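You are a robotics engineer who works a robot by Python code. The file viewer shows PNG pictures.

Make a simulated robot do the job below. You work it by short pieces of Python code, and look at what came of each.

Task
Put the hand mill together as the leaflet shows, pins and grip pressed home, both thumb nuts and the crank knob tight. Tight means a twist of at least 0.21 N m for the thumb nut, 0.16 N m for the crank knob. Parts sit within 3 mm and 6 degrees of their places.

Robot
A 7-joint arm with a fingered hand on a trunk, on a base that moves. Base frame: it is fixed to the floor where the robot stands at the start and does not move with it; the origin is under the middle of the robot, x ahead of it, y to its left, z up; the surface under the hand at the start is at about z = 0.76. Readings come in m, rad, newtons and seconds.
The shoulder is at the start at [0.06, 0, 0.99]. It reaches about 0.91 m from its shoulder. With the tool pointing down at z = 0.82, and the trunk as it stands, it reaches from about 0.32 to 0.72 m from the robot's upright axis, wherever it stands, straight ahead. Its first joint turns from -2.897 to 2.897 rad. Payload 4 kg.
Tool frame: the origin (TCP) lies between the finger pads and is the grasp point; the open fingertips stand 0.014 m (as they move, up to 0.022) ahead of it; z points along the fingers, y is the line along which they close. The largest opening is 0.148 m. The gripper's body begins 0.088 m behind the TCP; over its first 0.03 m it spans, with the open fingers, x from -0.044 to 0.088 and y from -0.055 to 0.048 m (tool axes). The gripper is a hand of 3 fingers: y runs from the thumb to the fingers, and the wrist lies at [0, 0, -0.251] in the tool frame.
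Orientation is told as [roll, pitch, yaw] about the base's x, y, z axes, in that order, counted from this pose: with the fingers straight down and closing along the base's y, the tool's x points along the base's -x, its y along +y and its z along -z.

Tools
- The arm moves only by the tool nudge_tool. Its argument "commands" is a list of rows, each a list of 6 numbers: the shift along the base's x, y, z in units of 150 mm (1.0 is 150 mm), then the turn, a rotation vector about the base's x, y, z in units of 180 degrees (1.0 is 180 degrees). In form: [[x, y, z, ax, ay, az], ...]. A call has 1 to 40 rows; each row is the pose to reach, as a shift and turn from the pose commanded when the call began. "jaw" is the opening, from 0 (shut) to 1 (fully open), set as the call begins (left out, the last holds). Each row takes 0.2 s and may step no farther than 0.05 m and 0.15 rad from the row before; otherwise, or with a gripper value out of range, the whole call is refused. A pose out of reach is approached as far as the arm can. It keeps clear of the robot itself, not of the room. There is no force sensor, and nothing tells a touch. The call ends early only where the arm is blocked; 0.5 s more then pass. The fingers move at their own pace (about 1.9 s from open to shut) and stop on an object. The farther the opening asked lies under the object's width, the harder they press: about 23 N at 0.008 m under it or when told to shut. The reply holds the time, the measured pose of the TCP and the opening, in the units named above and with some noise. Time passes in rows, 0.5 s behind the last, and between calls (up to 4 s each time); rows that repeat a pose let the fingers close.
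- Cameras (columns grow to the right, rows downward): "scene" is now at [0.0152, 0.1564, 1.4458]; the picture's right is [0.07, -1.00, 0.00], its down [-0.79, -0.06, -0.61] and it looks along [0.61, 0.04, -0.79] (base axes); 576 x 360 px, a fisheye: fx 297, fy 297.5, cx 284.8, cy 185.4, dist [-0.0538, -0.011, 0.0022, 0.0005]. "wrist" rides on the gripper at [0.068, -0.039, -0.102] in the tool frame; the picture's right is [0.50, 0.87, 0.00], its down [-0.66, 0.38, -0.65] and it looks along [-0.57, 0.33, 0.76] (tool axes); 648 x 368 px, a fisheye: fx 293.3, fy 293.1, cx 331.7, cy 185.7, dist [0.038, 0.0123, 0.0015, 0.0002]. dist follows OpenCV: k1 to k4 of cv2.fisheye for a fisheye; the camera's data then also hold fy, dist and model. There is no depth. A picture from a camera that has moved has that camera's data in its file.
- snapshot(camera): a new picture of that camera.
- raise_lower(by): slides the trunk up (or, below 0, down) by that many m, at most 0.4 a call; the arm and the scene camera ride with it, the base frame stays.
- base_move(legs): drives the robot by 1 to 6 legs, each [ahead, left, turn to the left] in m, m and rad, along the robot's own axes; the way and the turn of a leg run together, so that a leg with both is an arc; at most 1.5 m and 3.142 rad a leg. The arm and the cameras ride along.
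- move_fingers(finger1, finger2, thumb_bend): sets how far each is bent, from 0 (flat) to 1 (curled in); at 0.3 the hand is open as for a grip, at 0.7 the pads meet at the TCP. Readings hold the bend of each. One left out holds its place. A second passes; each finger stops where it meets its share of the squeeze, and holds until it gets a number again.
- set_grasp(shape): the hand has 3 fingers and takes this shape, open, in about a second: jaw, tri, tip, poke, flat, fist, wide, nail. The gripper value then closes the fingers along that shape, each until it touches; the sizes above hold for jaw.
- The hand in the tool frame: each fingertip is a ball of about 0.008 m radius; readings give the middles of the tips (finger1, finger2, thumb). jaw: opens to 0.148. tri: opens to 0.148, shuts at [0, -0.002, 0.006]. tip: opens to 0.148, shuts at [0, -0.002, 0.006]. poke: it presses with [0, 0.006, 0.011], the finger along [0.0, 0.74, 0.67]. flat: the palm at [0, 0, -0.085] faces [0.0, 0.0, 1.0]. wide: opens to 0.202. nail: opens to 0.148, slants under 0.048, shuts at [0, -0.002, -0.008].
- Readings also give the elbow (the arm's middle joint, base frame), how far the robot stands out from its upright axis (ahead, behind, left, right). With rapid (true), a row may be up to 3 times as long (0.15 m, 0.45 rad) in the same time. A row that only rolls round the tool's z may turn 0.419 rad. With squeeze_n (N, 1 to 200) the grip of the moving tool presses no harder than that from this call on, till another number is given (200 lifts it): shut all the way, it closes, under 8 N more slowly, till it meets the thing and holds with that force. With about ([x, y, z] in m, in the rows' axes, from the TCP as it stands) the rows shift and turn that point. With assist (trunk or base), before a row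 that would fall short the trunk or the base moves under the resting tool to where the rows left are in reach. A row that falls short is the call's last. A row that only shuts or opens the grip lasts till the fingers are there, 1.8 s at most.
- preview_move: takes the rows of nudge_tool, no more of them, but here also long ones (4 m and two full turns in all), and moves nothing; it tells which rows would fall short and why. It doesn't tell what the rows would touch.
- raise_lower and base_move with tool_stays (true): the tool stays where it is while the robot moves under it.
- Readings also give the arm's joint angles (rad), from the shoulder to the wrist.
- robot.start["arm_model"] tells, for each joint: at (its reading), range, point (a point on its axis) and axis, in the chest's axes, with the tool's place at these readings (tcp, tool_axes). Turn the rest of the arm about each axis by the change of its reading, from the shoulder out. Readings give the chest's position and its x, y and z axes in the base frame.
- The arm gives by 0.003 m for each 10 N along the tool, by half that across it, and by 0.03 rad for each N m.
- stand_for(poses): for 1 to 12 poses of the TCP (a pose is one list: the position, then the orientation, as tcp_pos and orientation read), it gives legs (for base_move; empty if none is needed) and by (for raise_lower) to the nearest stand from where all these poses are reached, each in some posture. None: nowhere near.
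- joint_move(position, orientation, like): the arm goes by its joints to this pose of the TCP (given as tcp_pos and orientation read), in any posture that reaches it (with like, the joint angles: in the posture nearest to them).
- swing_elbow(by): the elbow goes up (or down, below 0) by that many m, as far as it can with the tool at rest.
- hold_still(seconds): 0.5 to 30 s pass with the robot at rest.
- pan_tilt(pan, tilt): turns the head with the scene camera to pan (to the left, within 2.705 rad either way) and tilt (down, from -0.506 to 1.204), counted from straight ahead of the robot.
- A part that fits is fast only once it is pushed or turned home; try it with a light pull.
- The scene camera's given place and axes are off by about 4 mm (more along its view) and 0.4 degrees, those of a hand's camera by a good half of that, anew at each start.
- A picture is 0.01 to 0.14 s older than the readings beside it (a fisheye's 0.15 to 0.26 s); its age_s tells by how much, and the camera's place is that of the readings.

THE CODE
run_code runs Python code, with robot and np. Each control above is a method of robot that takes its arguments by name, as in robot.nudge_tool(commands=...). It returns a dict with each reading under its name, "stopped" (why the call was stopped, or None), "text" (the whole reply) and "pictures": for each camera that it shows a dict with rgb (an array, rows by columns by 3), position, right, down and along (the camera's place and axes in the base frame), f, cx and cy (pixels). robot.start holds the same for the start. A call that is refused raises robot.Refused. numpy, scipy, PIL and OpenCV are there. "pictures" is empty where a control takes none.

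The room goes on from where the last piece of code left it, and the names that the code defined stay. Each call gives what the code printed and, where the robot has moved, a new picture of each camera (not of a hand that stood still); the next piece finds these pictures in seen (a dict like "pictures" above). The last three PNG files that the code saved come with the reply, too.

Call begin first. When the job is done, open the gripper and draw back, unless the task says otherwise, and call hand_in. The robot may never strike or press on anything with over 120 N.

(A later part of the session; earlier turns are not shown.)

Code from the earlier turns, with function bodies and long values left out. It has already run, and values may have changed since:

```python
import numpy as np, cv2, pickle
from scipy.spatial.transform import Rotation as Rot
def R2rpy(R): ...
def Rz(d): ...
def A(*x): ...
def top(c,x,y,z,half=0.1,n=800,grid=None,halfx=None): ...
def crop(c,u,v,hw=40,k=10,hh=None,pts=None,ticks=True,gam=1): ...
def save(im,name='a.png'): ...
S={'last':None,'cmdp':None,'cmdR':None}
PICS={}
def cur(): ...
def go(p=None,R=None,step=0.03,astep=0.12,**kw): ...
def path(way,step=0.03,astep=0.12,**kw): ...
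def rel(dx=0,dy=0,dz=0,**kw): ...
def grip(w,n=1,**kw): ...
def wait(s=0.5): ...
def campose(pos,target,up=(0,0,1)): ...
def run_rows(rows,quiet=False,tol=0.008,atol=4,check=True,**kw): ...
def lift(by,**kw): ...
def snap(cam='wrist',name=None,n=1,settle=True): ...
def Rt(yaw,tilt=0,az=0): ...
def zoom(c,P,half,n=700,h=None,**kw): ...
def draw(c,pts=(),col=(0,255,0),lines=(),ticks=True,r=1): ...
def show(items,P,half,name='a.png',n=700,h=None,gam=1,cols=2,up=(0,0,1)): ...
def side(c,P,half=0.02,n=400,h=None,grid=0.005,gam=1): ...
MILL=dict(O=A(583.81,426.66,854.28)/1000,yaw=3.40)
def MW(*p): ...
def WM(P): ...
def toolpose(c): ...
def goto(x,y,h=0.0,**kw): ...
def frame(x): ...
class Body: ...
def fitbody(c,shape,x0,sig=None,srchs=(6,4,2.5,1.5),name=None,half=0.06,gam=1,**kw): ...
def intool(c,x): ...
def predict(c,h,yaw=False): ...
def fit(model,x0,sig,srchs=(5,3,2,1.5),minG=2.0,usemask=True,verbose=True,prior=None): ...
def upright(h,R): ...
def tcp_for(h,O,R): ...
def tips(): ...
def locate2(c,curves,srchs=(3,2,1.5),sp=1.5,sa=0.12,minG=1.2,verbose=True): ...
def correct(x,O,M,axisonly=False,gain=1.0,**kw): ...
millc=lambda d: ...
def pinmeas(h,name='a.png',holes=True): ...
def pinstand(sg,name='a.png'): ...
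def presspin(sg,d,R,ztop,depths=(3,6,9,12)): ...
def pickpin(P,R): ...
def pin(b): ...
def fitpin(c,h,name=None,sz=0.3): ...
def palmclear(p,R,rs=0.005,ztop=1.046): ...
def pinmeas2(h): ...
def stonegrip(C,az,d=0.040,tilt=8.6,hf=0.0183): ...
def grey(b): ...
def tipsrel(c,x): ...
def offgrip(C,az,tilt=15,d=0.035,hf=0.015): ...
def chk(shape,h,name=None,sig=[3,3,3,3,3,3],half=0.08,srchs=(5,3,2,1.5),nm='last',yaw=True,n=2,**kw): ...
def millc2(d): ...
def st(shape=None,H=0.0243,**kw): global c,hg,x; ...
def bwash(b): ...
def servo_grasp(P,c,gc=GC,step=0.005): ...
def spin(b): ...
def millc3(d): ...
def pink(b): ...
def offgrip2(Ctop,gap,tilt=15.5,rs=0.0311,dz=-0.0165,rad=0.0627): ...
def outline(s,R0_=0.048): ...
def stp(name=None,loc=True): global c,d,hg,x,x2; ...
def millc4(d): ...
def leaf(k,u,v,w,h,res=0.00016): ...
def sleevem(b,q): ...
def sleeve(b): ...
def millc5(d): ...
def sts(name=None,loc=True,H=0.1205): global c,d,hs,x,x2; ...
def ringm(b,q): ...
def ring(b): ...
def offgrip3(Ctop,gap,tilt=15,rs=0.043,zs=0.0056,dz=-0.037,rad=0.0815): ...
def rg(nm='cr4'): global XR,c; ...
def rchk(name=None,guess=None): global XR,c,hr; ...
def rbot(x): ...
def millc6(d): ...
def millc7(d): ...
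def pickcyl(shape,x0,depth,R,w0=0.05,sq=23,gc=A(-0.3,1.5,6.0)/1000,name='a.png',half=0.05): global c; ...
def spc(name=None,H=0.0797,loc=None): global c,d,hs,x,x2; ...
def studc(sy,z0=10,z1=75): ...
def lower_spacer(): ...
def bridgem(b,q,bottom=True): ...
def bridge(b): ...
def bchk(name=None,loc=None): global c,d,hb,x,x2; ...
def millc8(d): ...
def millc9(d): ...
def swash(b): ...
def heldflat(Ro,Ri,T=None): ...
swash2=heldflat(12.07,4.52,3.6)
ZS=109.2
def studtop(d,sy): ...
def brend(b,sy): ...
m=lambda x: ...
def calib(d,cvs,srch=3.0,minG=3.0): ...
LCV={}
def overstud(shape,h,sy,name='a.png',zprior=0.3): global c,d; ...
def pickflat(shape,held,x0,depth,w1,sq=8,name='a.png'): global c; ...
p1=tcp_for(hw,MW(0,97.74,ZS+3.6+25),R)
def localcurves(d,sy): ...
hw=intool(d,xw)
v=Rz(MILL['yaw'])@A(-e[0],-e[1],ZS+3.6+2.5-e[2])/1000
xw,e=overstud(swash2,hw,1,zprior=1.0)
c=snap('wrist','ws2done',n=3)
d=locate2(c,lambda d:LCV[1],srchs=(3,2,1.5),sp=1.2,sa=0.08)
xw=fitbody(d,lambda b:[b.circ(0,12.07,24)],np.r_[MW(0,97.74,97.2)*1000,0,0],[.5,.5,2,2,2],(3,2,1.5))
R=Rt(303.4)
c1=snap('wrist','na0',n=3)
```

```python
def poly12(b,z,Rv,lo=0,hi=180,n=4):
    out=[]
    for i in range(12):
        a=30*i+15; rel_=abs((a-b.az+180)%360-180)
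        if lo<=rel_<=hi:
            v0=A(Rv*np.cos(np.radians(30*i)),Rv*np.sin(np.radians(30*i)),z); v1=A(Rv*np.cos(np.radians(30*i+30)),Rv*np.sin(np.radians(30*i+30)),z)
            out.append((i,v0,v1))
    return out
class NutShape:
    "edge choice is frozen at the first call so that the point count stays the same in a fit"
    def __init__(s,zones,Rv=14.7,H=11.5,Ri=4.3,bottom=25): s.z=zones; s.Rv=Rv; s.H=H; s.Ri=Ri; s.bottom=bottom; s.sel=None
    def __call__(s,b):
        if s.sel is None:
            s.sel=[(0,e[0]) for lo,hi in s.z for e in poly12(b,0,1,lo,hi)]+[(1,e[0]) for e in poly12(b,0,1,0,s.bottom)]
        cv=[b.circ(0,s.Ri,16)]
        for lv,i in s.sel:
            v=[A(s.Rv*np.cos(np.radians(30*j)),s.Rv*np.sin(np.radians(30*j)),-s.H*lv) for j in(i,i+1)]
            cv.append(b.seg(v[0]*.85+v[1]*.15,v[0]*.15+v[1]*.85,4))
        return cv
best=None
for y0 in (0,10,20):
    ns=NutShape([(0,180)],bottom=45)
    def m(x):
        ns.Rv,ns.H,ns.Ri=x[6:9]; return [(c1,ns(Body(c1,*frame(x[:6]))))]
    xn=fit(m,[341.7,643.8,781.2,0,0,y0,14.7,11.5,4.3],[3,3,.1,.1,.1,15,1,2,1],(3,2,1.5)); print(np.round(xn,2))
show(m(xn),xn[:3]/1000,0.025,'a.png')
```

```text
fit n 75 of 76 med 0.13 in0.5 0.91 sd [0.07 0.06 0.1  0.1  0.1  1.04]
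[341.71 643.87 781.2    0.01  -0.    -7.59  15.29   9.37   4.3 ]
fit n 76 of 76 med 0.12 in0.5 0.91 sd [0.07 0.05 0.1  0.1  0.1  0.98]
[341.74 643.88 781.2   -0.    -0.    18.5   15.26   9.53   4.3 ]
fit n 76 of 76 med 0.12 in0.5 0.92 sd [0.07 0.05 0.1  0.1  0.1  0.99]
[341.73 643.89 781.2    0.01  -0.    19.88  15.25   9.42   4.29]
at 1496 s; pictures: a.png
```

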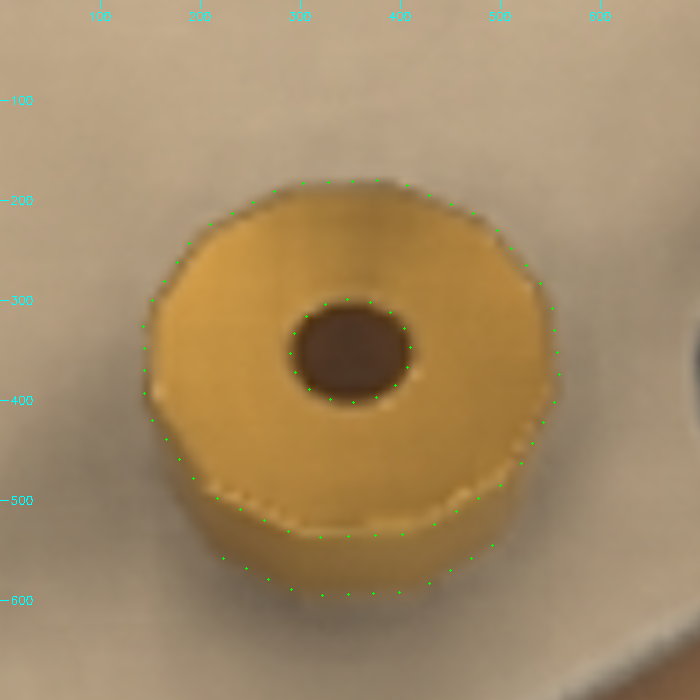

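```python
HN=9.5
def nutc(b): return [b.circ(0,4.3,16),b.circ(0,14.75,30)]
nut2=heldflat(14.75,4.3,HN)
xn,hn=pickflat(nutc,nut2,np.r_[341.7,643.9,781.2,0,0],0.0037,0.036,sq=15)
```

```text
fit n 46 of 46 med 0.19 in0.5 0.80 sd [0.15 0.09 0.25 0.1  0.1 ]
body [341.6  643.92 781.29  -0.    -0.01]
shift [ -1.93  -1.49 -28.85]
at [0.3392 0.6409 0.7821] err mm [-0.7 -1.2 -1.1] rot err [ 0.   0.2 -0.1] w 0.0524 q [-0.13  0.56  0.12  2.15 -0.14  0.44 -0.23]
fit n 46 of 46 med 0.33 in0.5 0.61 sd [0.17 0.09 0.24 0.1  0.1 ]
body [341.29 643.06 780.85   0.01   0.03]
shift [1.16 1.16 1.48]
at [0.3408 0.6429 0.7838] err mm [-0.2 -0.4 -0.8] rot err [ 0.1  0.1 -0.1] w 0.0524 q [-0.13  0.55  0.12  2.15 -0.14  0.45 -0.22]
fit n 45 of 46 med 0.31 in0.5 0.60 sd [0.17 0.1  0.24 0.1  0.1 ]
body [341.26 643.48 780.88   0.02   0.06]
before closing [0.122  1.0861 2.0727]
at [0.3408 0.6428 0.7836] err mm [-0.2 -0.5 -1. ] rot err [ 0.1  0.1 -0.1] w 0.0372 q [-0.13  0.55  0.12  2.15 -0.14  0.45 -0.22]
at [0.3408 0.6428 0.7834] err mm [-0.2 -0.5 -1.2] rot err [ 0.   0.2 -0.1] w 0.0264 q [-0.13  0.55  0.12  2.15 -0.14  0.45 -0.22]
bend [0.64, 0.64, 0.63] r [20.9 19.6 18. ] z [5.  5.3 5.7] w 0.0264
at [0.3401 0.6425 0.7964] err mm [-0.9 -0.8 -0.2] rot err [ 0.1  0.1 -0.1] w 0.0255 q [-0.13  0.52  0.12  2.15 -0.13  0.48 -0.23]
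at [0.3397 0.643  0.8165] err mm [-1.3 -0.3 -0.1] rot err [ 0.1  0.1 -0.2] w 0.0264 q [-0.12  0.47  0.13  2.14 -0.12  0.53 -0.24]
fit n 41 of 41 med 0.20 in0.5 0.80 sd [0.22 0.12 0.31 0.67 0.59]
body [341.17 645.06 814.    -0.39   0.62]
in tool [1.16 1.49 1.57] drot [ 0.65 -0.06 -0.03]
bend [0.63, 0.64, 0.63] r [21.4 19.6 18. ] z [4.8 5.3 5.7] w 0.0264
at 1506 s; pictures: scene, wrist, a.png
```

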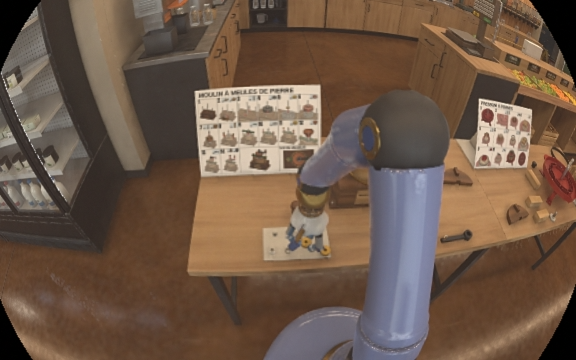

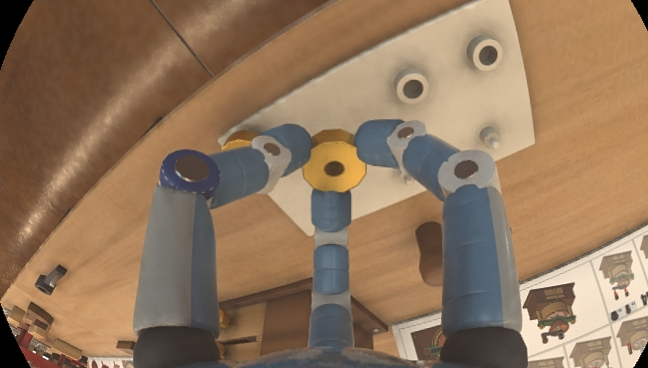

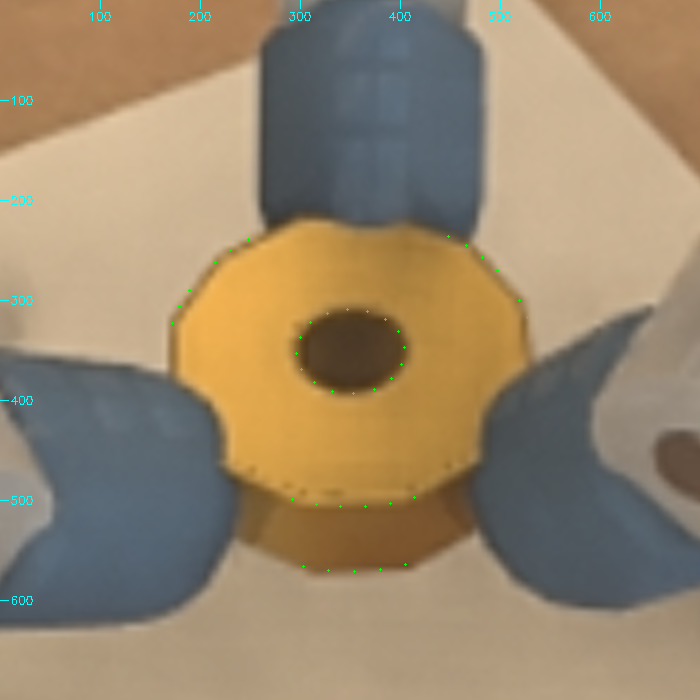

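```python
go(A(0.40,0.62,1.0),step=0.03)
goto(0.02,0.50,tool_stays=True); lift(0.04)
Ru=upright(hn,R)
p1=tcp_for(hn,MW(0,97.74,ZS+HN+12),Ru)
path([(p1+A(-0.02,0.03,0.03),Ru),(p1,Ru,0.01)])
xn,e=overstud(nut2,hn,1,None); hn=intool(d,xn)
v=Rz(MILL['yaw'])@A(-e[0],-e[1],ZS+HN+2-e[2])/1000; rel(*v,step=0.004)
xn,e=overstud(nut2,hn,1); print(intool(d,xn)[0]*1000)
```

```text
at [0.3998 0.6193 0.9994] err mm [-0.2 -0.7 -0.6] rot err [ 0.1  0.1 -0.1] w 0.0265 q [-0.02  0.27  0.16  1.75 -0.04  1.13 -0.39]
t 1510.9 tcp [0.3978, 0.6188, 1.0008] rpy [  0.    0.1 -56.8] w 0.0254 bend [0.64, 0.64, 0.64] q [-0.13  0.01  0.24  2.08 -0.    1.05 -0.21] stop None
[0.0167, 0.4937, 0.001]
t 1512.6 tcp [0.3985, 0.6177, 1.0396] rpy [  0.    0.1 -56.8] w 0.026 bend [0.64, 0.64, 0.64] q [-0.16  0.01  0.21  2.08 -0.    1.05 -0.21] stop None
at [0.5771 0.5208 0.9878] err mm [-0.3 -1.6  1.3] rot err [ 0.  -0.1 -0.1] w 0.0258 q [ 0.03  0.5   0.1   1.57 -0.04  1.06 -0.5 ]
fit n 70 of 74 med 0.10 in0.5 0.99 sd [0.3  0.24 0.4  0.06 0.07 0.09]
camera correction [ 0.08  0.21 -0.04 -0.03 -0.01  0.01]
fit n 41 of 41 med 0.33 in0.5 0.80 sd [0.19 0.11 0.26 0.71 0.55]
body [577.79 523.39 985.27  -0.49   2.71]
offset from stud axis [ -0.27  -0.82 130.99]
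at [0.5772 0.5232 0.9765] err mm [-0.4 -0.1  0.3] rot err [ 0.  -0.2 -0.1] w 0.0258 q [ 0.02  0.51  0.1   1.59 -0.05  1.04 -0.49]
fit n 71 of 74 med 0.09 in0.5 0.96 sd [0.29 0.24 0.35 0.06 0.07 0.08]
camera correction [ 0.12 -0.1   0.7  -0.08 -0.    0.06]
fit n 41 of 41 med 0.44 in0.5 0.63 sd [0.2  0.12 0.28 0.74 0.55]
body [577.29 525.16 975.58  -0.16   2.87]
offset from stud axis [ -0.67   0.98 121.3 ]
[1.1484 1.3193 1.5316]
at 1517 s; pictures: scene, wrist, a.png
```

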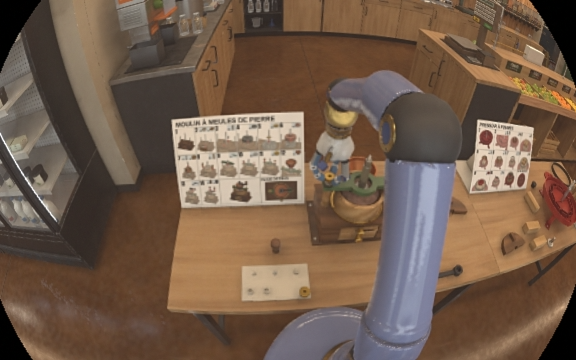

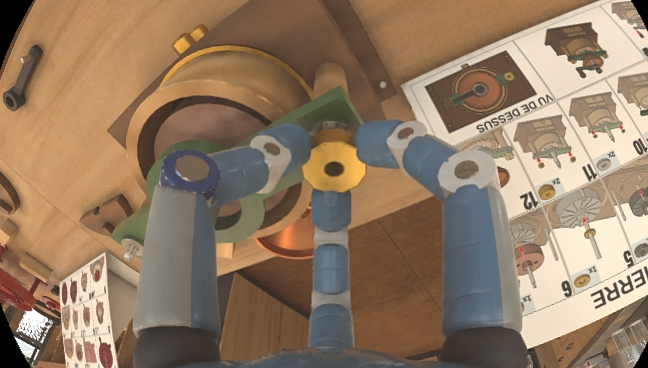

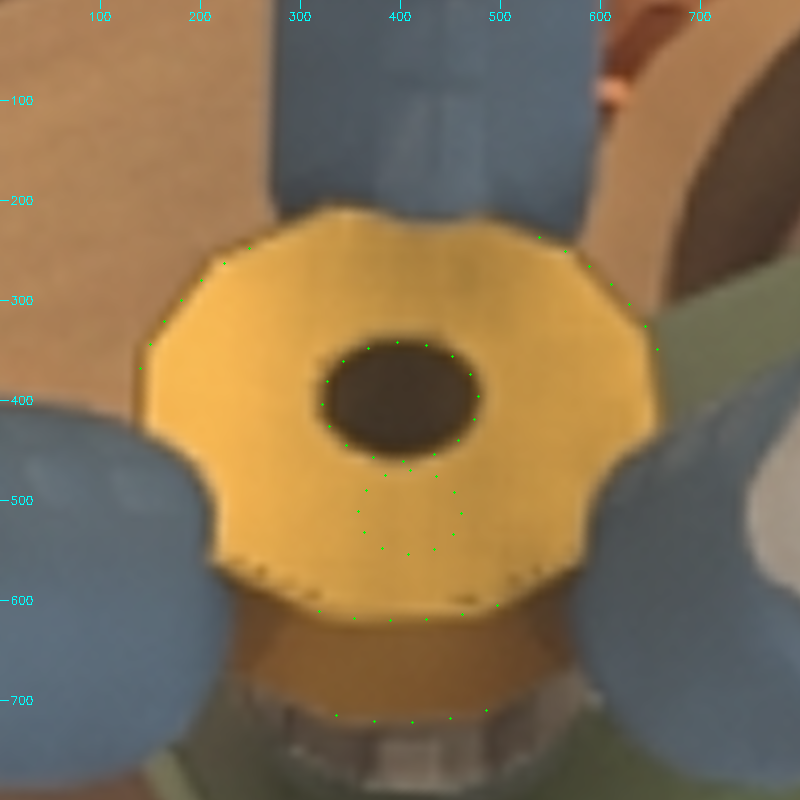

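```python
def nutheld(): return NutShape([(0,16),(103,150)],Rv=15.1,H=HN,bottom=16)
def nutfit(d,h,sig=[2,2,0.4,2,2,8]):
    x0=predict(d,h,True); return fitbody(d,nutheld(),x0,sig,(3,2,1.5),usemask=False)
hn6=(hn[0],R.T@Rz(153.4+15))
xn=nutfit(d,hn6); hn6=intool(d,xn); print(hn6[0]*1000,np.degrees(hn6[1][:2,2]))
v=Rz(MILL['yaw'])@A(-e[0],-e[1],-1.0)/1000; go(S['cmdp']+v,Rt(303.4),step=0.001)
def nutlook(sy,name='a.png',h=None):
    global c,d,xn,hn6
    c=snap('wrist','nl',n=3); d=locate2(c,lambda d:LCV[sy],srchs=(3,2,1.5),sp=1.2,sa=0.08,verbose=False)
    xn=nutfit(d,hn6); hn6=intool(d,xn); e=WM(xn[:3]/1000)-A(0,sy*97.74,0); print('offset',np.round(e,2),'in tool',np.round(hn6[0]*1000,2),'tcp-cmd',np.round((toolpose(d)[0]-S['cmdp'])*1000,1))
    if name: show([(d,nutheld()(Body(d,*frame(xn))))],xn[:3]/1000,0.025,name,700)
    return e
e=nutlook(1)
```

```text
fit n 36 of 36 med 0.32 in0.5 0.67 sd [0.26 0.14 0.36 0.85 0.75 2.26]
body [577.35 525.12 975.56   1.05   2.   172.29]
[1.0777 1.3446 1.5552] [-1.8004  1.8529]
at [0.5782 0.5234 0.9766] err mm [-0.1  1.1  1.4] rot err [ 0.   0.  -0.1] w 0.0257 q [ 0.02  0.52  0.1   1.57 -0.06  1.05 -0.49]
fit n 36 of 36 med 0.29 in0.5 0.72 sd [0.23 0.13 0.33 0.76 0.51 1.73]
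body [577.61 524.44 974.6    1.54   2.53 175.38]
offset [ -0.39   0.24 120.32] in tool [1.39 1.34 1.44] tcp-cmd [-1.1  0.2  0.8]
at 1519 s; pictures: scene, wrist, a.png
```

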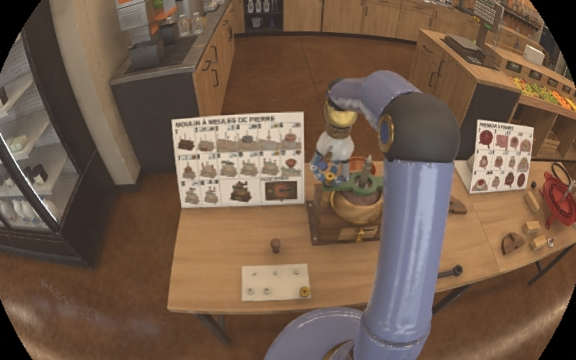

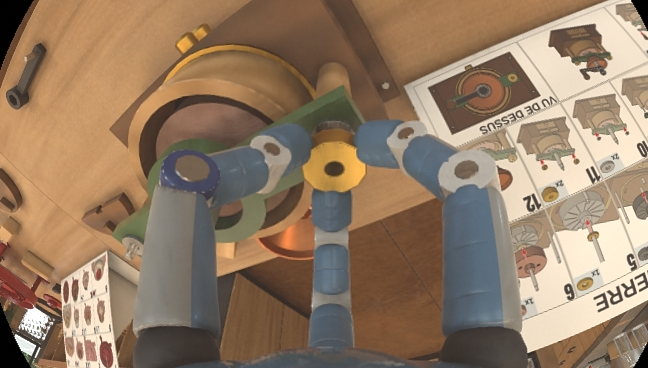

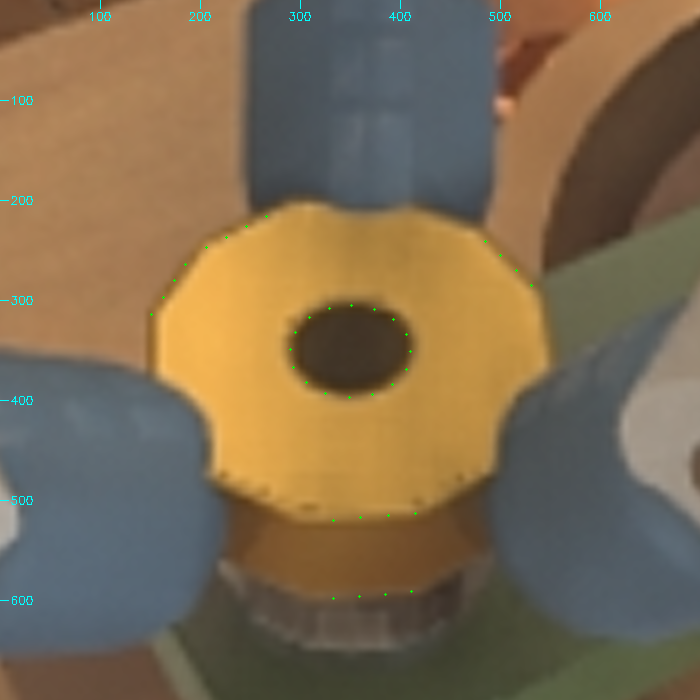

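```python
xm=xn.copy(); xm[3:5]*=0.75
correct(xm[:5],MW(0,97.74,120.0),np.eye(3),axisonly=True,step=0.001)
e=nutlook(1,None)
for i in range(3):
    v=Rz(MILL['yaw'])@A(-e[0]*0.5,-e[1]*0.5,-1.5)/1000; rel(*v,step=0.001,quiet=True); e=nutlook(1)
```

```text
at [0.5772 0.524  0.9749] err mm [-1.5  1.9 -0.1] rot err [-0.   0.2 -0.1] w 0.0257 q [ 0.    0.5   0.09  1.61 -0.08  1.   -0.46]
fit n 36 of 36 med 0.32 in0.5 0.64 sd [0.26 0.15 0.35 0.75 0.5  1.79]
body [577.23 524.65 973.47   0.79   1.8  176.  ]
offset [ -0.76   0.47 119.19] in tool [1.51 1.22 1.39] tcp-cmd [-1.7  0.6 -0.1]
fit n 36 of 36 med 0.26 in0.5 0.64 sd [0.25 0.14 0.34 0.75 0.48 1.74]
body [576.97 524.75 972.5    1.21   2.27 177.08]
offset [ -1.01   0.58 118.22] in tool [1.57 0.95 1.35] tcp-cmd [-2.1  1.   0.4]
fit n 36 of 36 med 0.34 in0.5 0.67 sd [0.26 0.15 0.35 0.74 0.5  1.82]
body [577.01 524.78 972.4    1.82   2.1  176.55]
offset [ -0.96   0.61 118.12] in tool [1.79 1.01 1.37] tcp-cmd [-2.5  1.1  1.8]
fit n 36 of 36 med 0.33 in0.5 0.64 sd [0.26 0.15 0.35 0.71 0.52 1.88]
body [577.16 524.7  972.17   2.07   1.84 174.17]
offset [ -0.82   0.52 117.89] in tool [1.88 0.91 1.35] tcp-cmd [-2.7  1.3  3.1]
at 1524 s; pictures: scene, wrist, a.png
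```

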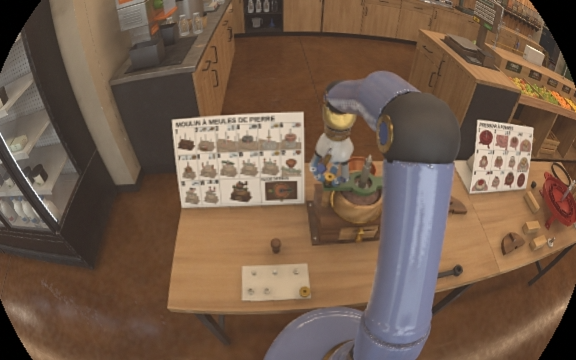

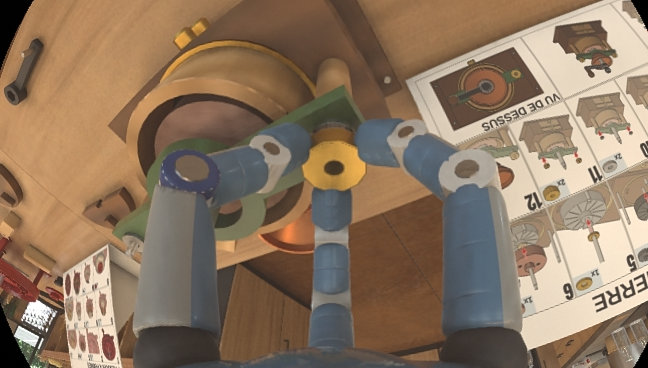

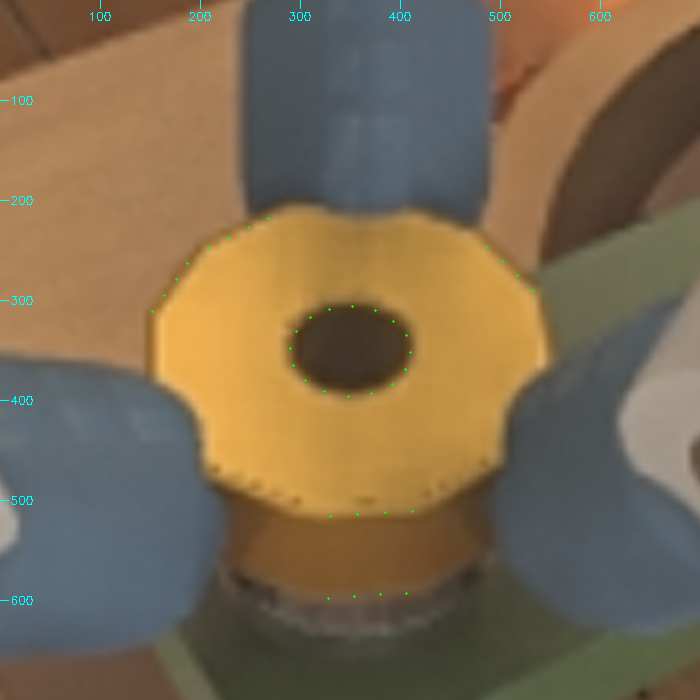

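```python
def turn(dyaw,dz=0.0,off=None,ast=8.0,**kw):
    "turn about the upright axis through the point 'off' (tool frame)"
    p0,R0_=S['cmdp'].copy(),S['cmdR'].copy(); C=p0+R0_@(np.zeros(3) if off is None else off)
    n=int(np.ceil(abs(dyaw)/ast)); rows=[]
    for i in range(1,n+1):
        Q=Rz(dyaw*i/n); rows.append((C+Q@(p0-C)+A(0,0,dz*i/n),Q@R0_))
    return run_rows(rows,**kw)
rel(-0.0011,0.0006,0.0012,step=0.001)
e=nutlook(1,None)
OFF=A(0.0013,0.0013,0.006)
turn(-90,-0.0003,OFF)
c=snap('wrist','t1',n=3); xn=nutfit(c,hn6); hn6=intool(c,xn); print(WM(xn[:3]/1000),hn6[0]*1000,toolpose(c)[0]-S['cmdp']); tips()
turn(-90,-0.0003,OFF)
c=snap('wrist','t2',n=3); xn=nutfit(c,hn6); hn6=intool(c,xn); print(WM(xn[:3]/1000),hn6[0]*1000,toolpose(c)[0]-S['cmdp']); tips()
show([(c,nutheld()(Body(c,*frame(xn))))],xn[:3]/1000,0.025,'a.png',700)
```

```text
at [0.5776 0.5236 0.9746] err mm [-1.4  1.6  2.9] rot err [ 0.1  0.1 -0.1] w 0.026 q [ 0.    0.5   0.09  1.61 -0.08  1.   -0.47]
fit n 36 of 36 med 0.34 in0.5 0.64 sd [0.27 0.15 0.36 0.73 0.51 1.83]
body [577.05 524.66 972.3    2.03   1.97 176.57]
offset [ -0.93   0.49 118.02] in tool [1.82 0.99 1.33] tcp-cmd [-1.9  0.6  2. ]
at [0.5773 0.5235 0.974 ] err mm [-0.6 -0.7  2.6] rot err [ 0.1 -0.   0.1] w 0.0263 q [-0.25  0.55 -0.24  1.56  0.11  1.08  0.97]
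fit n 36 of 36 med 0.29 in0.5 0.81 sd [0.16 0.27 0.35 0.63 0.82 2.  ]
body [578.54 523.94 972.35   2.07   1.25  82.96]
[  0.5109  97.4249 118.0737] [0.8648 0.6345 1.2789] [-0.0004 -0.0002  0.0023]
bend [0.64, 0.65, 0.63] r [19.8 18.6 19.4] z [4.7 4.9 4.4] w 0.027
at [0.5787 0.5249 0.9731] err mm [-1.5 -0.4  2. ] rot err [ 0.1 -0.2  0.1] w 0.0266 q [-0.44  0.61 -0.56  1.54  0.37  1.13  2.34]
fit n 36 of 36 med 0.18 in0.5 0.94 sd [0.27 0.15 0.35 0.73 0.51 1.65]
body [577.88 524.48 971.45   0.71  -0.89  -6.71]
[ -0.1148  97.9989 117.1691] [-0.0095  1.5743  1.2295] [-0.0009 -0.      0.0016]
bend [0.64, 0.64, 0.63] r [20.2 19.3 18.7] z [5.2 4.5 6. ] w 0.0261
at 1532 s; pictures: scene, wrist, a.png
```

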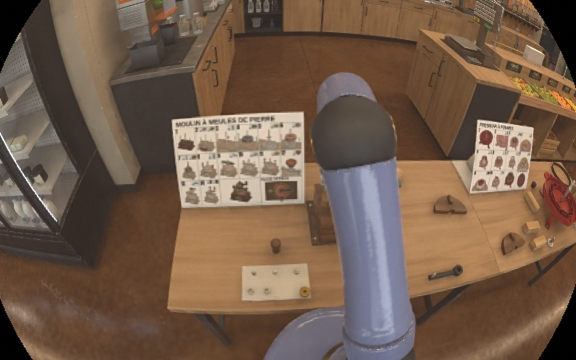

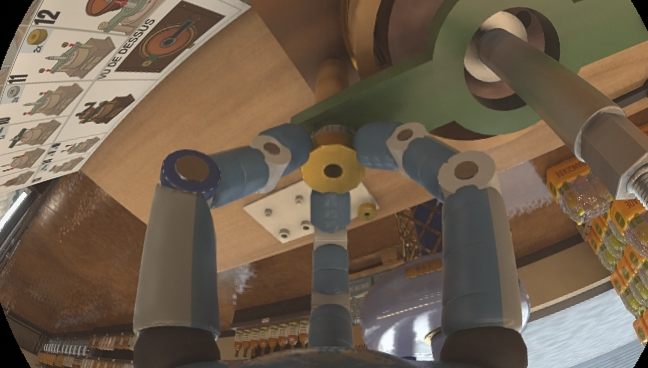

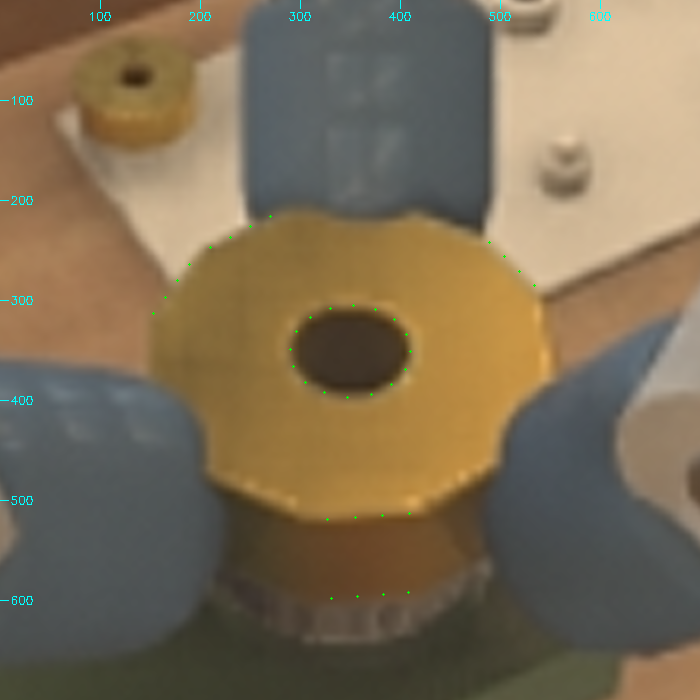

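```python
turn(-22,-0.0001,OFF)
def nz(tag=''):
    global c,xn,hn6
    c=snap('wrist','t',n=3); xn=nutfit(c,hn6); hn6=intool(c,xn); print(tag,'nut',np.round(WM(xn[:3]/1000),2),'in tool',np.round(hn6[0]*1000,2),'tcp-cmd',np.round((toolpose(c)[0]-S['cmdp'])*1000,1))
nz()
for i in range(2):
    rel(0,0,0.002,step=0.001,quiet=True); nz('pull')
```

```text
at [0.5795 0.5252 0.9738] err mm [-1.3  0.2  2.8] rot err [0.2 0.  0.1] w 0.0259 q [-0.48  0.63 -0.64  1.54  0.43  1.14  2.67]
fit n 35 of 36 med 0.26 in0.5 0.80 sd [0.22 0.23 0.35 0.73 0.62 1.81]
body [577.66 524.   971.65  -1.08   0.16 -27.7 ]
 nut [ -0.37  97.54 117.37] in tool [0.27 1.89 1.31] tcp-cmd [-1.3 -0.4  2. ]
fit n 36 of 36 med 0.20 in0.5 0.81 sd [0.22 0.24 0.35 0.66 0.58 1.68]
body [577.94 523.77 972.1   -2.12   0.36 -30.62]
pull nut [ -0.1   97.29 117.82] in tool [0.76 1.97 1.36] tcp-cmd [-1.  -0.1  0.5]
fit n 36 of 36 med 0.33 in0.5 0.78 sd [0.22 0.23 0.36 0.69 0.59 1.93]
body [578.13 523.38 972.85  -2.35   0.15 -27.51]
pull nut [  0.07  96.88 118.57] in tool [1.06 2.01 1.48] tcp-cmd [-0.8 -0.2 -0.7]
at 1537 s; pictures: scene, wrist
```

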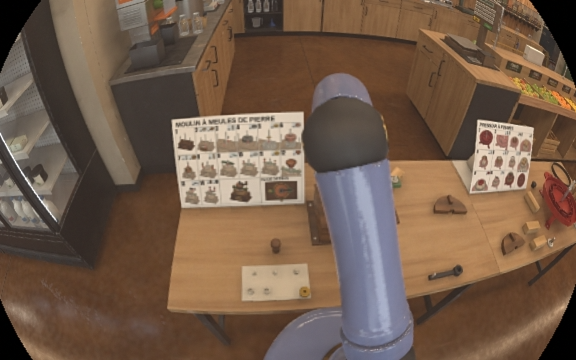

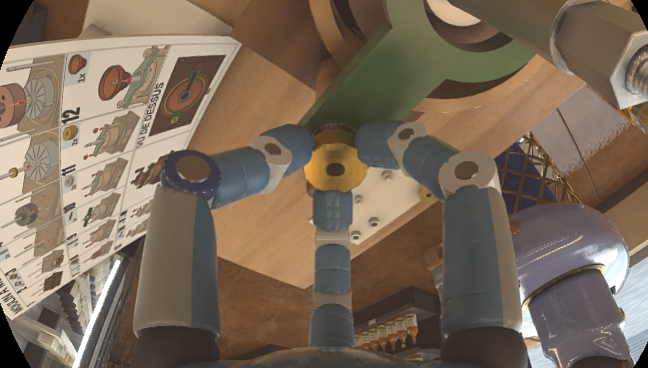

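```python
c_before=c
rel(0,0,0.002,step=0.001,quiet=True); nz('pull')
save([crop(k,333,150,45,8,45) for k in (PICS['t2'],c_before,c)],'a.png')
```

```text
fit n 36 of 36 med 0.33 in0.5 0.78 sd [0.21 0.22 0.35 0.67 0.59 1.88]
body [578.4  523.14 973.18  -2.83  -0.25 -28.33]
pull nut [  0.32  96.64 118.9 ] in tool [1.33 1.9  1.49] tcp-cmd [-0.7 -0.2 -2.3]
at 1538 s; pictures: scene, wrist
```

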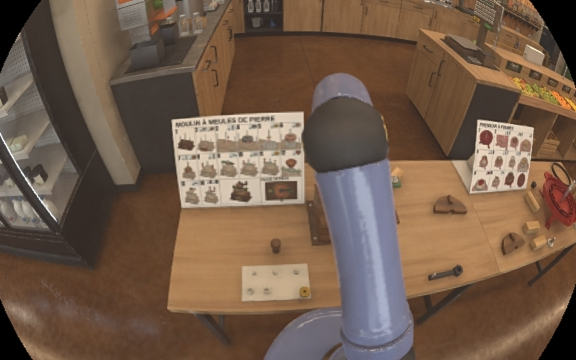

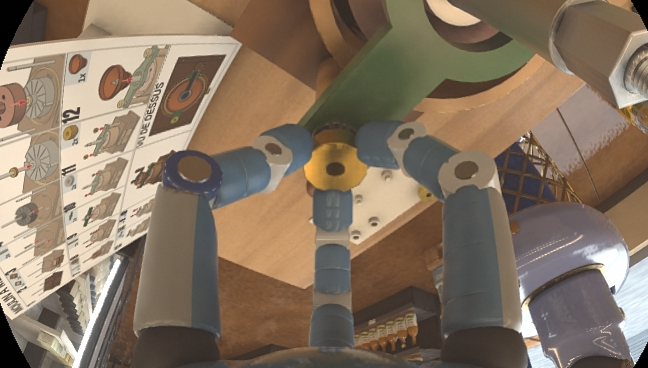

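```python
rel(0,0,-0.0035,step=0.001,quiet=True)
grip(0.040,quiet=True); wait(0.5)
def yaw_now(): 
    v=S['cmdR'][:,1]; return (np.degrees(np.arctan2(v[1],v[0]))-90-95)%360+95
def setyaw(y,p=None,ast=20):
    y0=yaw_now(); p0=S['cmdp'].copy(); p=p0 if p is None else np.array(p); n=max(1,int(np.ceil(abs(y-y0)/8)))
    return run_rows([(p0+(p-p0)*i/n,Rt(y0+(y-y0)*i/n)) for i in range(1,n+1)],quiet=True)
def nutfree(sy,z0,name=None):
    "height of the free nut on the stud, seen with the local reference"
    global c,d
    c=snap('wrist','nf',n=3); d=locate2(c,lambda d:LCV[sy],srchs=(3,2,1.5),sp=1.2,sa=0.08,verbose=False)
    x=fitbody(d,nutc,np.r_[MW(0,sy*97.74,z0)*1000,0,0],[.15,.15,3,.5,.5],(5,3,2,1.5),verbose=False)
    e=WM(x[:3]/1000)-A(0,sy*97.74,0); p,R=toolpose(d); print('free nut',np.round(e,2),'tcp',np.round(WM(p)-A(0,sy*97.74,0),2))
    if name: show([(d,nutc(Body(d,*frame(x))))],x[:3]/1000,0.025,name,700)
    return e[2],p
print(yaw_now())
setyaw(303.4)
zn,p=nutfree(1,117.3,'a.png')
```

```text
101.4165916255231
body [578.03 524.1  970.35   0.13   0.48]
free nut [  0.01  -0.13 116.07] tcp [  1.87  -0.2  119.37]
at 1548 s; pictures: scene, wrist, a.png
```

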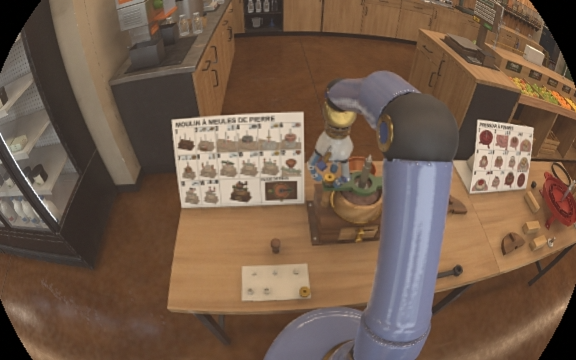

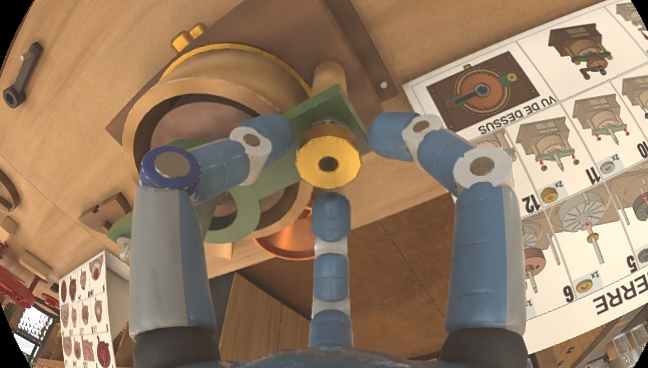

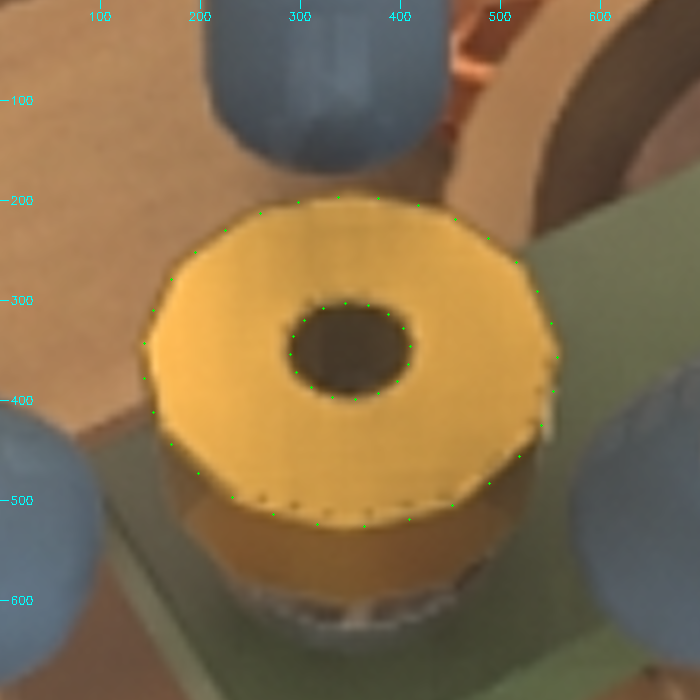

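```python
def stroke(sy,zn,p,y0,y1,ylook,pitch=1.25,sq=15,name=None):
    tgt=MW(0,sy*97.74,max(zn+2.0,108.6)); e=tgt-p; e[:2]*=0.8
    setyaw(y0,S['cmdp']+e)
    grip(0.033,quiet=True); grip(0.0,n=2,squeeze_n=sq,quiet=True); wait(0.5); w=S['last']['grip_width']
    turn(y1-y0,-pitch*(y0-y1)/360/1000,quiet=True)
    r=S['last']; print('w',w,r['grip_width'],'err',np.round((np.array(r['tcp_pos'])-S['cmdp'])*1000,1),'rot',np.round(np.degrees(Rot.from_matrix(cur()[1]@S['cmdR'].T).as_rotvec()),2),'q7',r['joint angles'][6])
    grip(0.042,quiet=True); wait(0.5)
    setyaw(ylook)
    return nutfree(sy,zn-pitch*(y0-y1)/360,name)
ZN=[zn]
for i in range(2):
    zn,p=stroke(1,zn,p,393,103,303.4,name='a.png'); ZN.append(zn)
print(np.round(ZN,2))
```

```text
w 0.0238 0.0237 err [-0.1 -0.5  0.8] rot [ 0.06  0.01 -0.04] q7 2.677
body [578.13 524.17 969.51   0.2    0.48]
free nut [  0.11  -0.07 115.23] tcp [  0.66  -0.16 117.05]
w 0.0248 0.0253 err [ 0.4 -1.2  0.8] rot [0.28 0.06 0.02] q7 2.677
body [578.14 524.25 968.23   0.13   0.46]
free nut [  0.13   0.01 113.95] tcp [ -0.62  -0.47 116.14]
[116.07 115.23 113.95]
at 1593 s; pictures: scene, wrist, a.png
```

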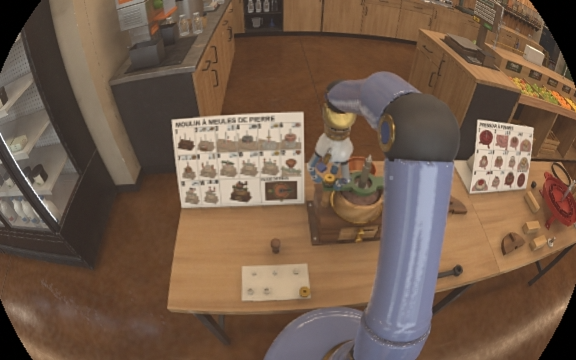

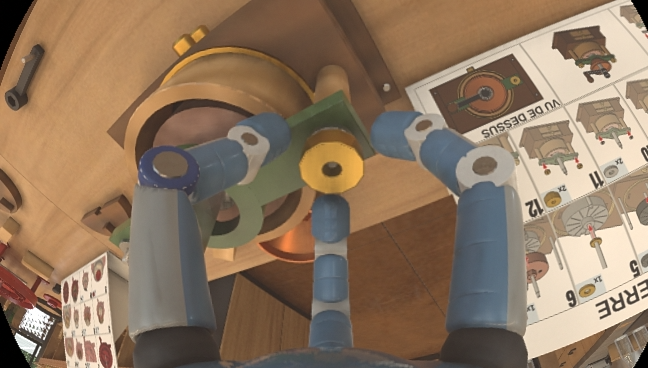

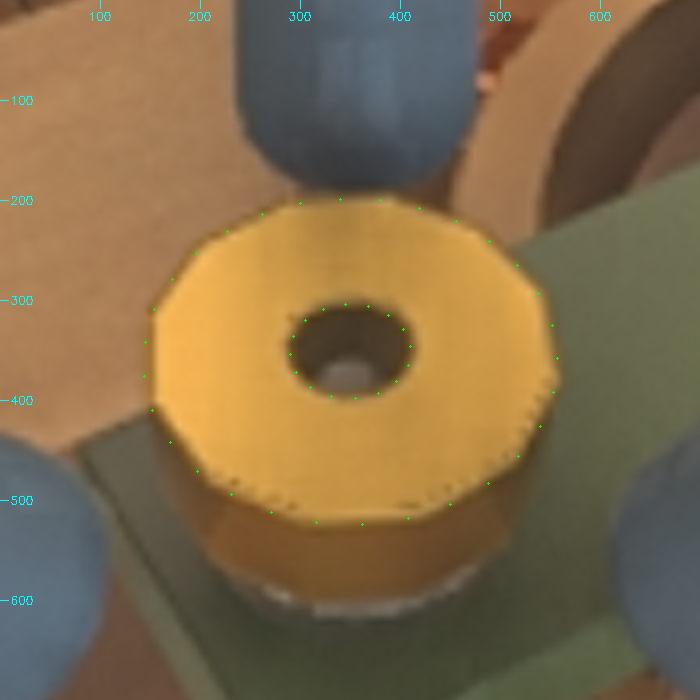

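```python
while zn>107.7 and len(ZN)<11:
    zn,p=stroke(1,zn,p,393,103,303.4,name='a.png'); ZN.append(zn)
    if ZN[-2]-ZN[-1]<0.4: break
print(np.round(ZN,2))
save(side(d,MW(-12,97.74+6,100),0.02,800),'b.png')
```

```text
w 0.0317 0.0319 err [-1.5 -0.5 -0. ] rot [ 0.24  0.23 -0.04] q7 2.679
body [578.09 524.16 967.27   0.05   0.41]
free nut [  0.07  -0.07 112.99] tcp [  0.7    0.22 115.44]
w 0.0244 0.0241 err [ 0.5 -1.8  0.3] rot [ 0.27 -0.17  0.02] q7 2.677
body [578.09 524.17 966.44  -0.02   0.3 ]
free nut [  0.07  -0.07 112.16] tcp [ -0.26  -0.09 114.01]
DEVIATION at [0.5776 0.5173 0.9661] cmd [0.5788 0.5255 0.9668] [-0.0723 -0.1935  0.4191] t: 1651.3
tcp_pos: [0.5776, 0.5173, 0.9661]
orientation: [-0.003, 0.002, 1.805]
grip_width: 0.0235
shape: tri
bend: [0.69, 0.67, 0.63]
fingertips: [[0.0077, 0.0113, 0.0031], [-0.0057, 0.0176, 0.0045],
Traceback (most recent call last):
  File "code235", line 2, in <module>
    zn,p=stroke(1,zn,p,393,103,303.4,name='a.png'); ZN.append(zn)
         ~~~~~~^^^^^^^^^^^^^^^^^^^^^^^^^^^^^^^^^^^
  File "code234", line 5, in stroke
    turn(y1-y0,-pitch*(y0-y1)/360/1000,quiet=True)
    ~~~~^^^^^^^^^^^^^^^^^^^^^^^^^^^^^^^^^^^^^^^^^^
  File "code230", line 7, in turn
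    return run_rows(rows,**kw)
RuntimeError: dev
at 1651 s; pictures: scene, wrist, a.png
```

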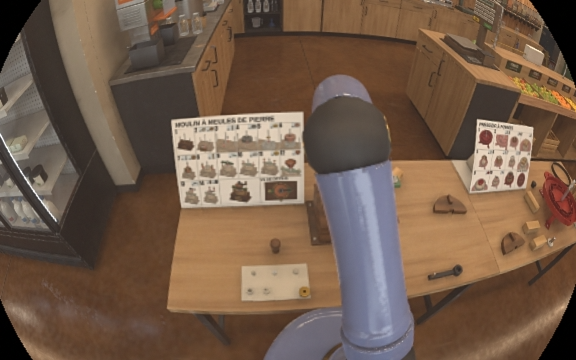

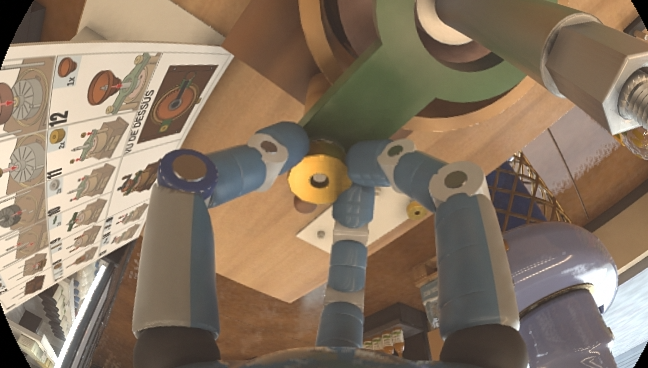

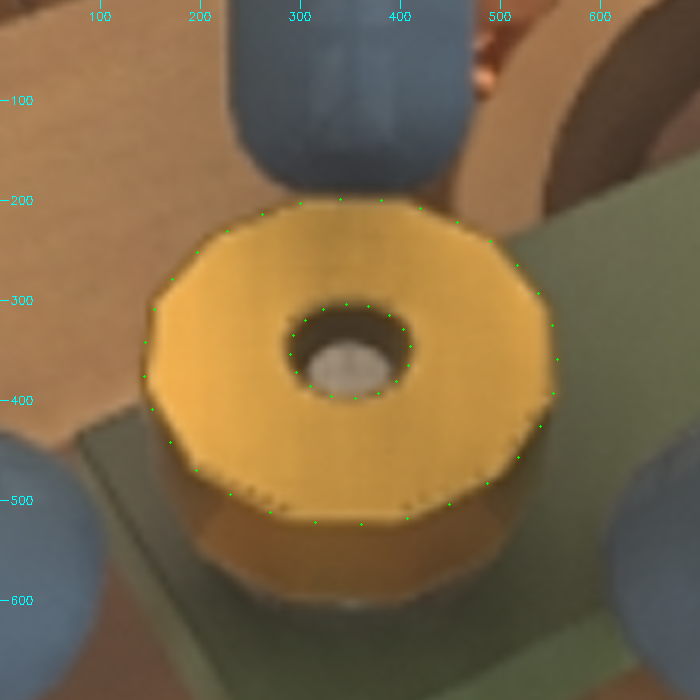

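```python
print(S['last']['text'])
grip(0.052,tol=0.02); wait(0.5); tips()
setyaw(303.4)
zn,p=nutfree(1,111.2,'a.png')
```

```text
t: 1651.3
tcp_pos: [0.5776, 0.5173, 0.9661]
orientation: [-0.003, 0.002, 1.805]
grip_width: 0.0235
shape: tri
bend: [0.69, 0.67, 0.63]
fingertips: [[0.0077, 0.0113, 0.0031], [-0.0057, 0.0176, 0.0045], [0.0, -0.02, 0.0047]]
joint angles: [-0.49, 0.606, -0.63, 1.592, 0.387, 1.07, 2.665]
elbow: [0.282, 0.5789, 1.3435]
joints allow a turn about the tool's z of: [0.698, -6.283]
trunk travel left (down, up): [-0.518, 0.072]
robot x, y, heading: [0.0164, 0.4937, 0.001]
stands out: [0.633, 0.323, 0.327, 0.312]
chest position: [0.0215, 0.4942, 1.0831]
chest axes: [[1.0, -0.0018, 0.0], [0.0018, 1.0, 0.0012], [0.0, -0.0012, 1.0]]
head pan, tilt: [0.0, 0.85]
at [0.5783 0.5237 0.9692] err mm [-0.5 -1.8  2.4] rot err [ 0.  -0.3 -0. ] w 0.0535 q [-0.5   0.61 -0.63  1.58  0.39  1.08  2.68]
bend [0.56, 0.56, 0.56] r [34.4 33.9 34.8] z [4.6 5.4 5.1] w 0.0532
body [578.17 524.27 966.14   0.1    0.46]
free nut [  0.16   0.03 111.86] tcp [  0.26   0.13 113.24]
at 1660 s; pictures: scene, wrist, a.png
```

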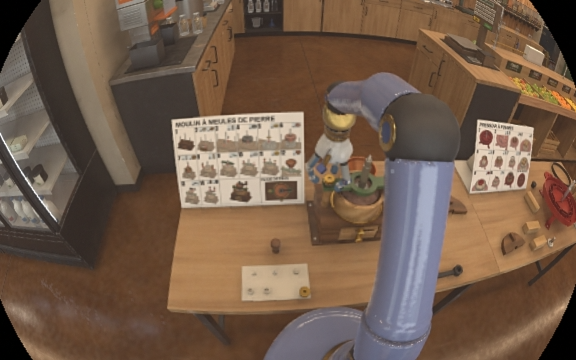

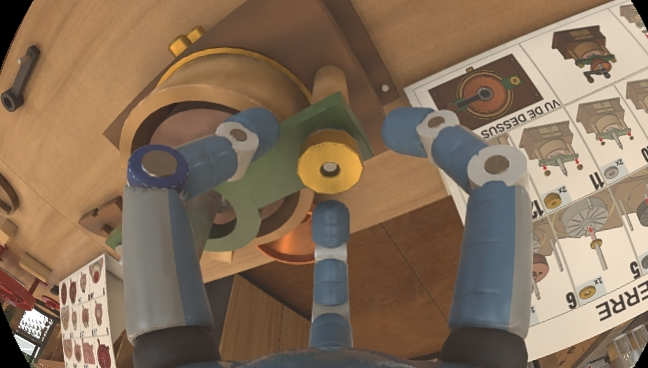

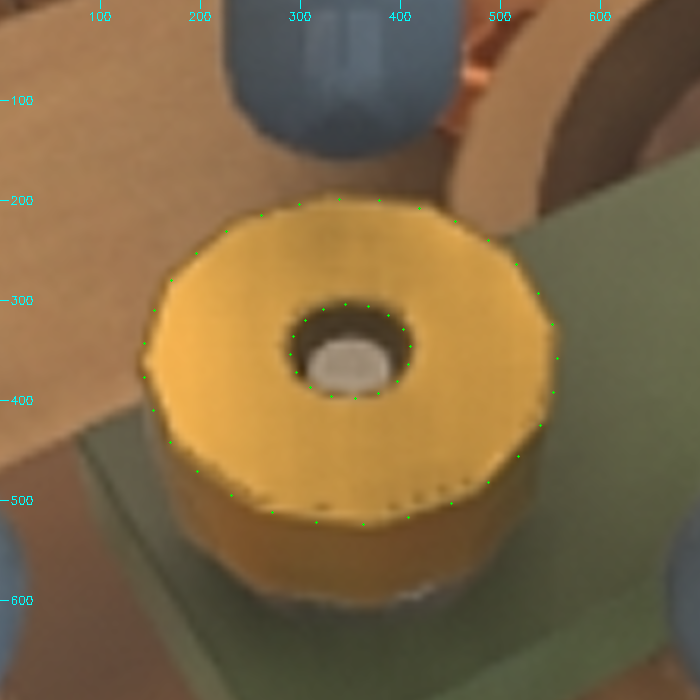

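```python
rel(0,0,0.035,step=0.01)
pc_=MW(-95,135,135); pv,Rv_=campose(pc_,MW(0,97.74,100))
print(pv,np.degrees(R2rpy(Rv_)))
s=snap('scene','s',n=4); save([draw(zoom(s,MW(0,97.74,100),0.03,700),[])],'a.png')
go(MW(-45,150,150),Rt(303.4)); c=snap('wrist','ns',n=3)
go(MW(-100,170,125),Rt(303.4)); c2=snap('wrist','ns2',n=3)
save([side(k,MW(0,97.74,100),0.025,700) for k in(c,c2)],'b.png')
```

```text
at [0.5791 0.5237 1.0017] err mm [ 0.3 -1.8 -0.1] rot err [ 0.  -0.2 -0.1] w 0.0532 q [ 0.04  0.49  0.14  1.54 -0.07  1.11 -0.48]
[0.5989 0.5177 0.9549] [-128.9893   53.3945   38.9674]
at [0.5279 0.572  1.0046] err mm [-2.1 -1.7  0.3] rot err [-0.  -0.2 -0.1] w 0.0532 q [-0.04  0.36  0.16  1.73 -0.07  1.05 -0.36]
at [0.4747 0.5896 0.9801] err mm [ 0.8 -0.8  0.8] rot err [ 0.  -0.3 -0.1] w 0.0532 q [-0.08  0.27  0.18  1.96 -0.06  0.92 -0.29]
at 1664 s; pictures: scene, wrist, a.png, b.png
```

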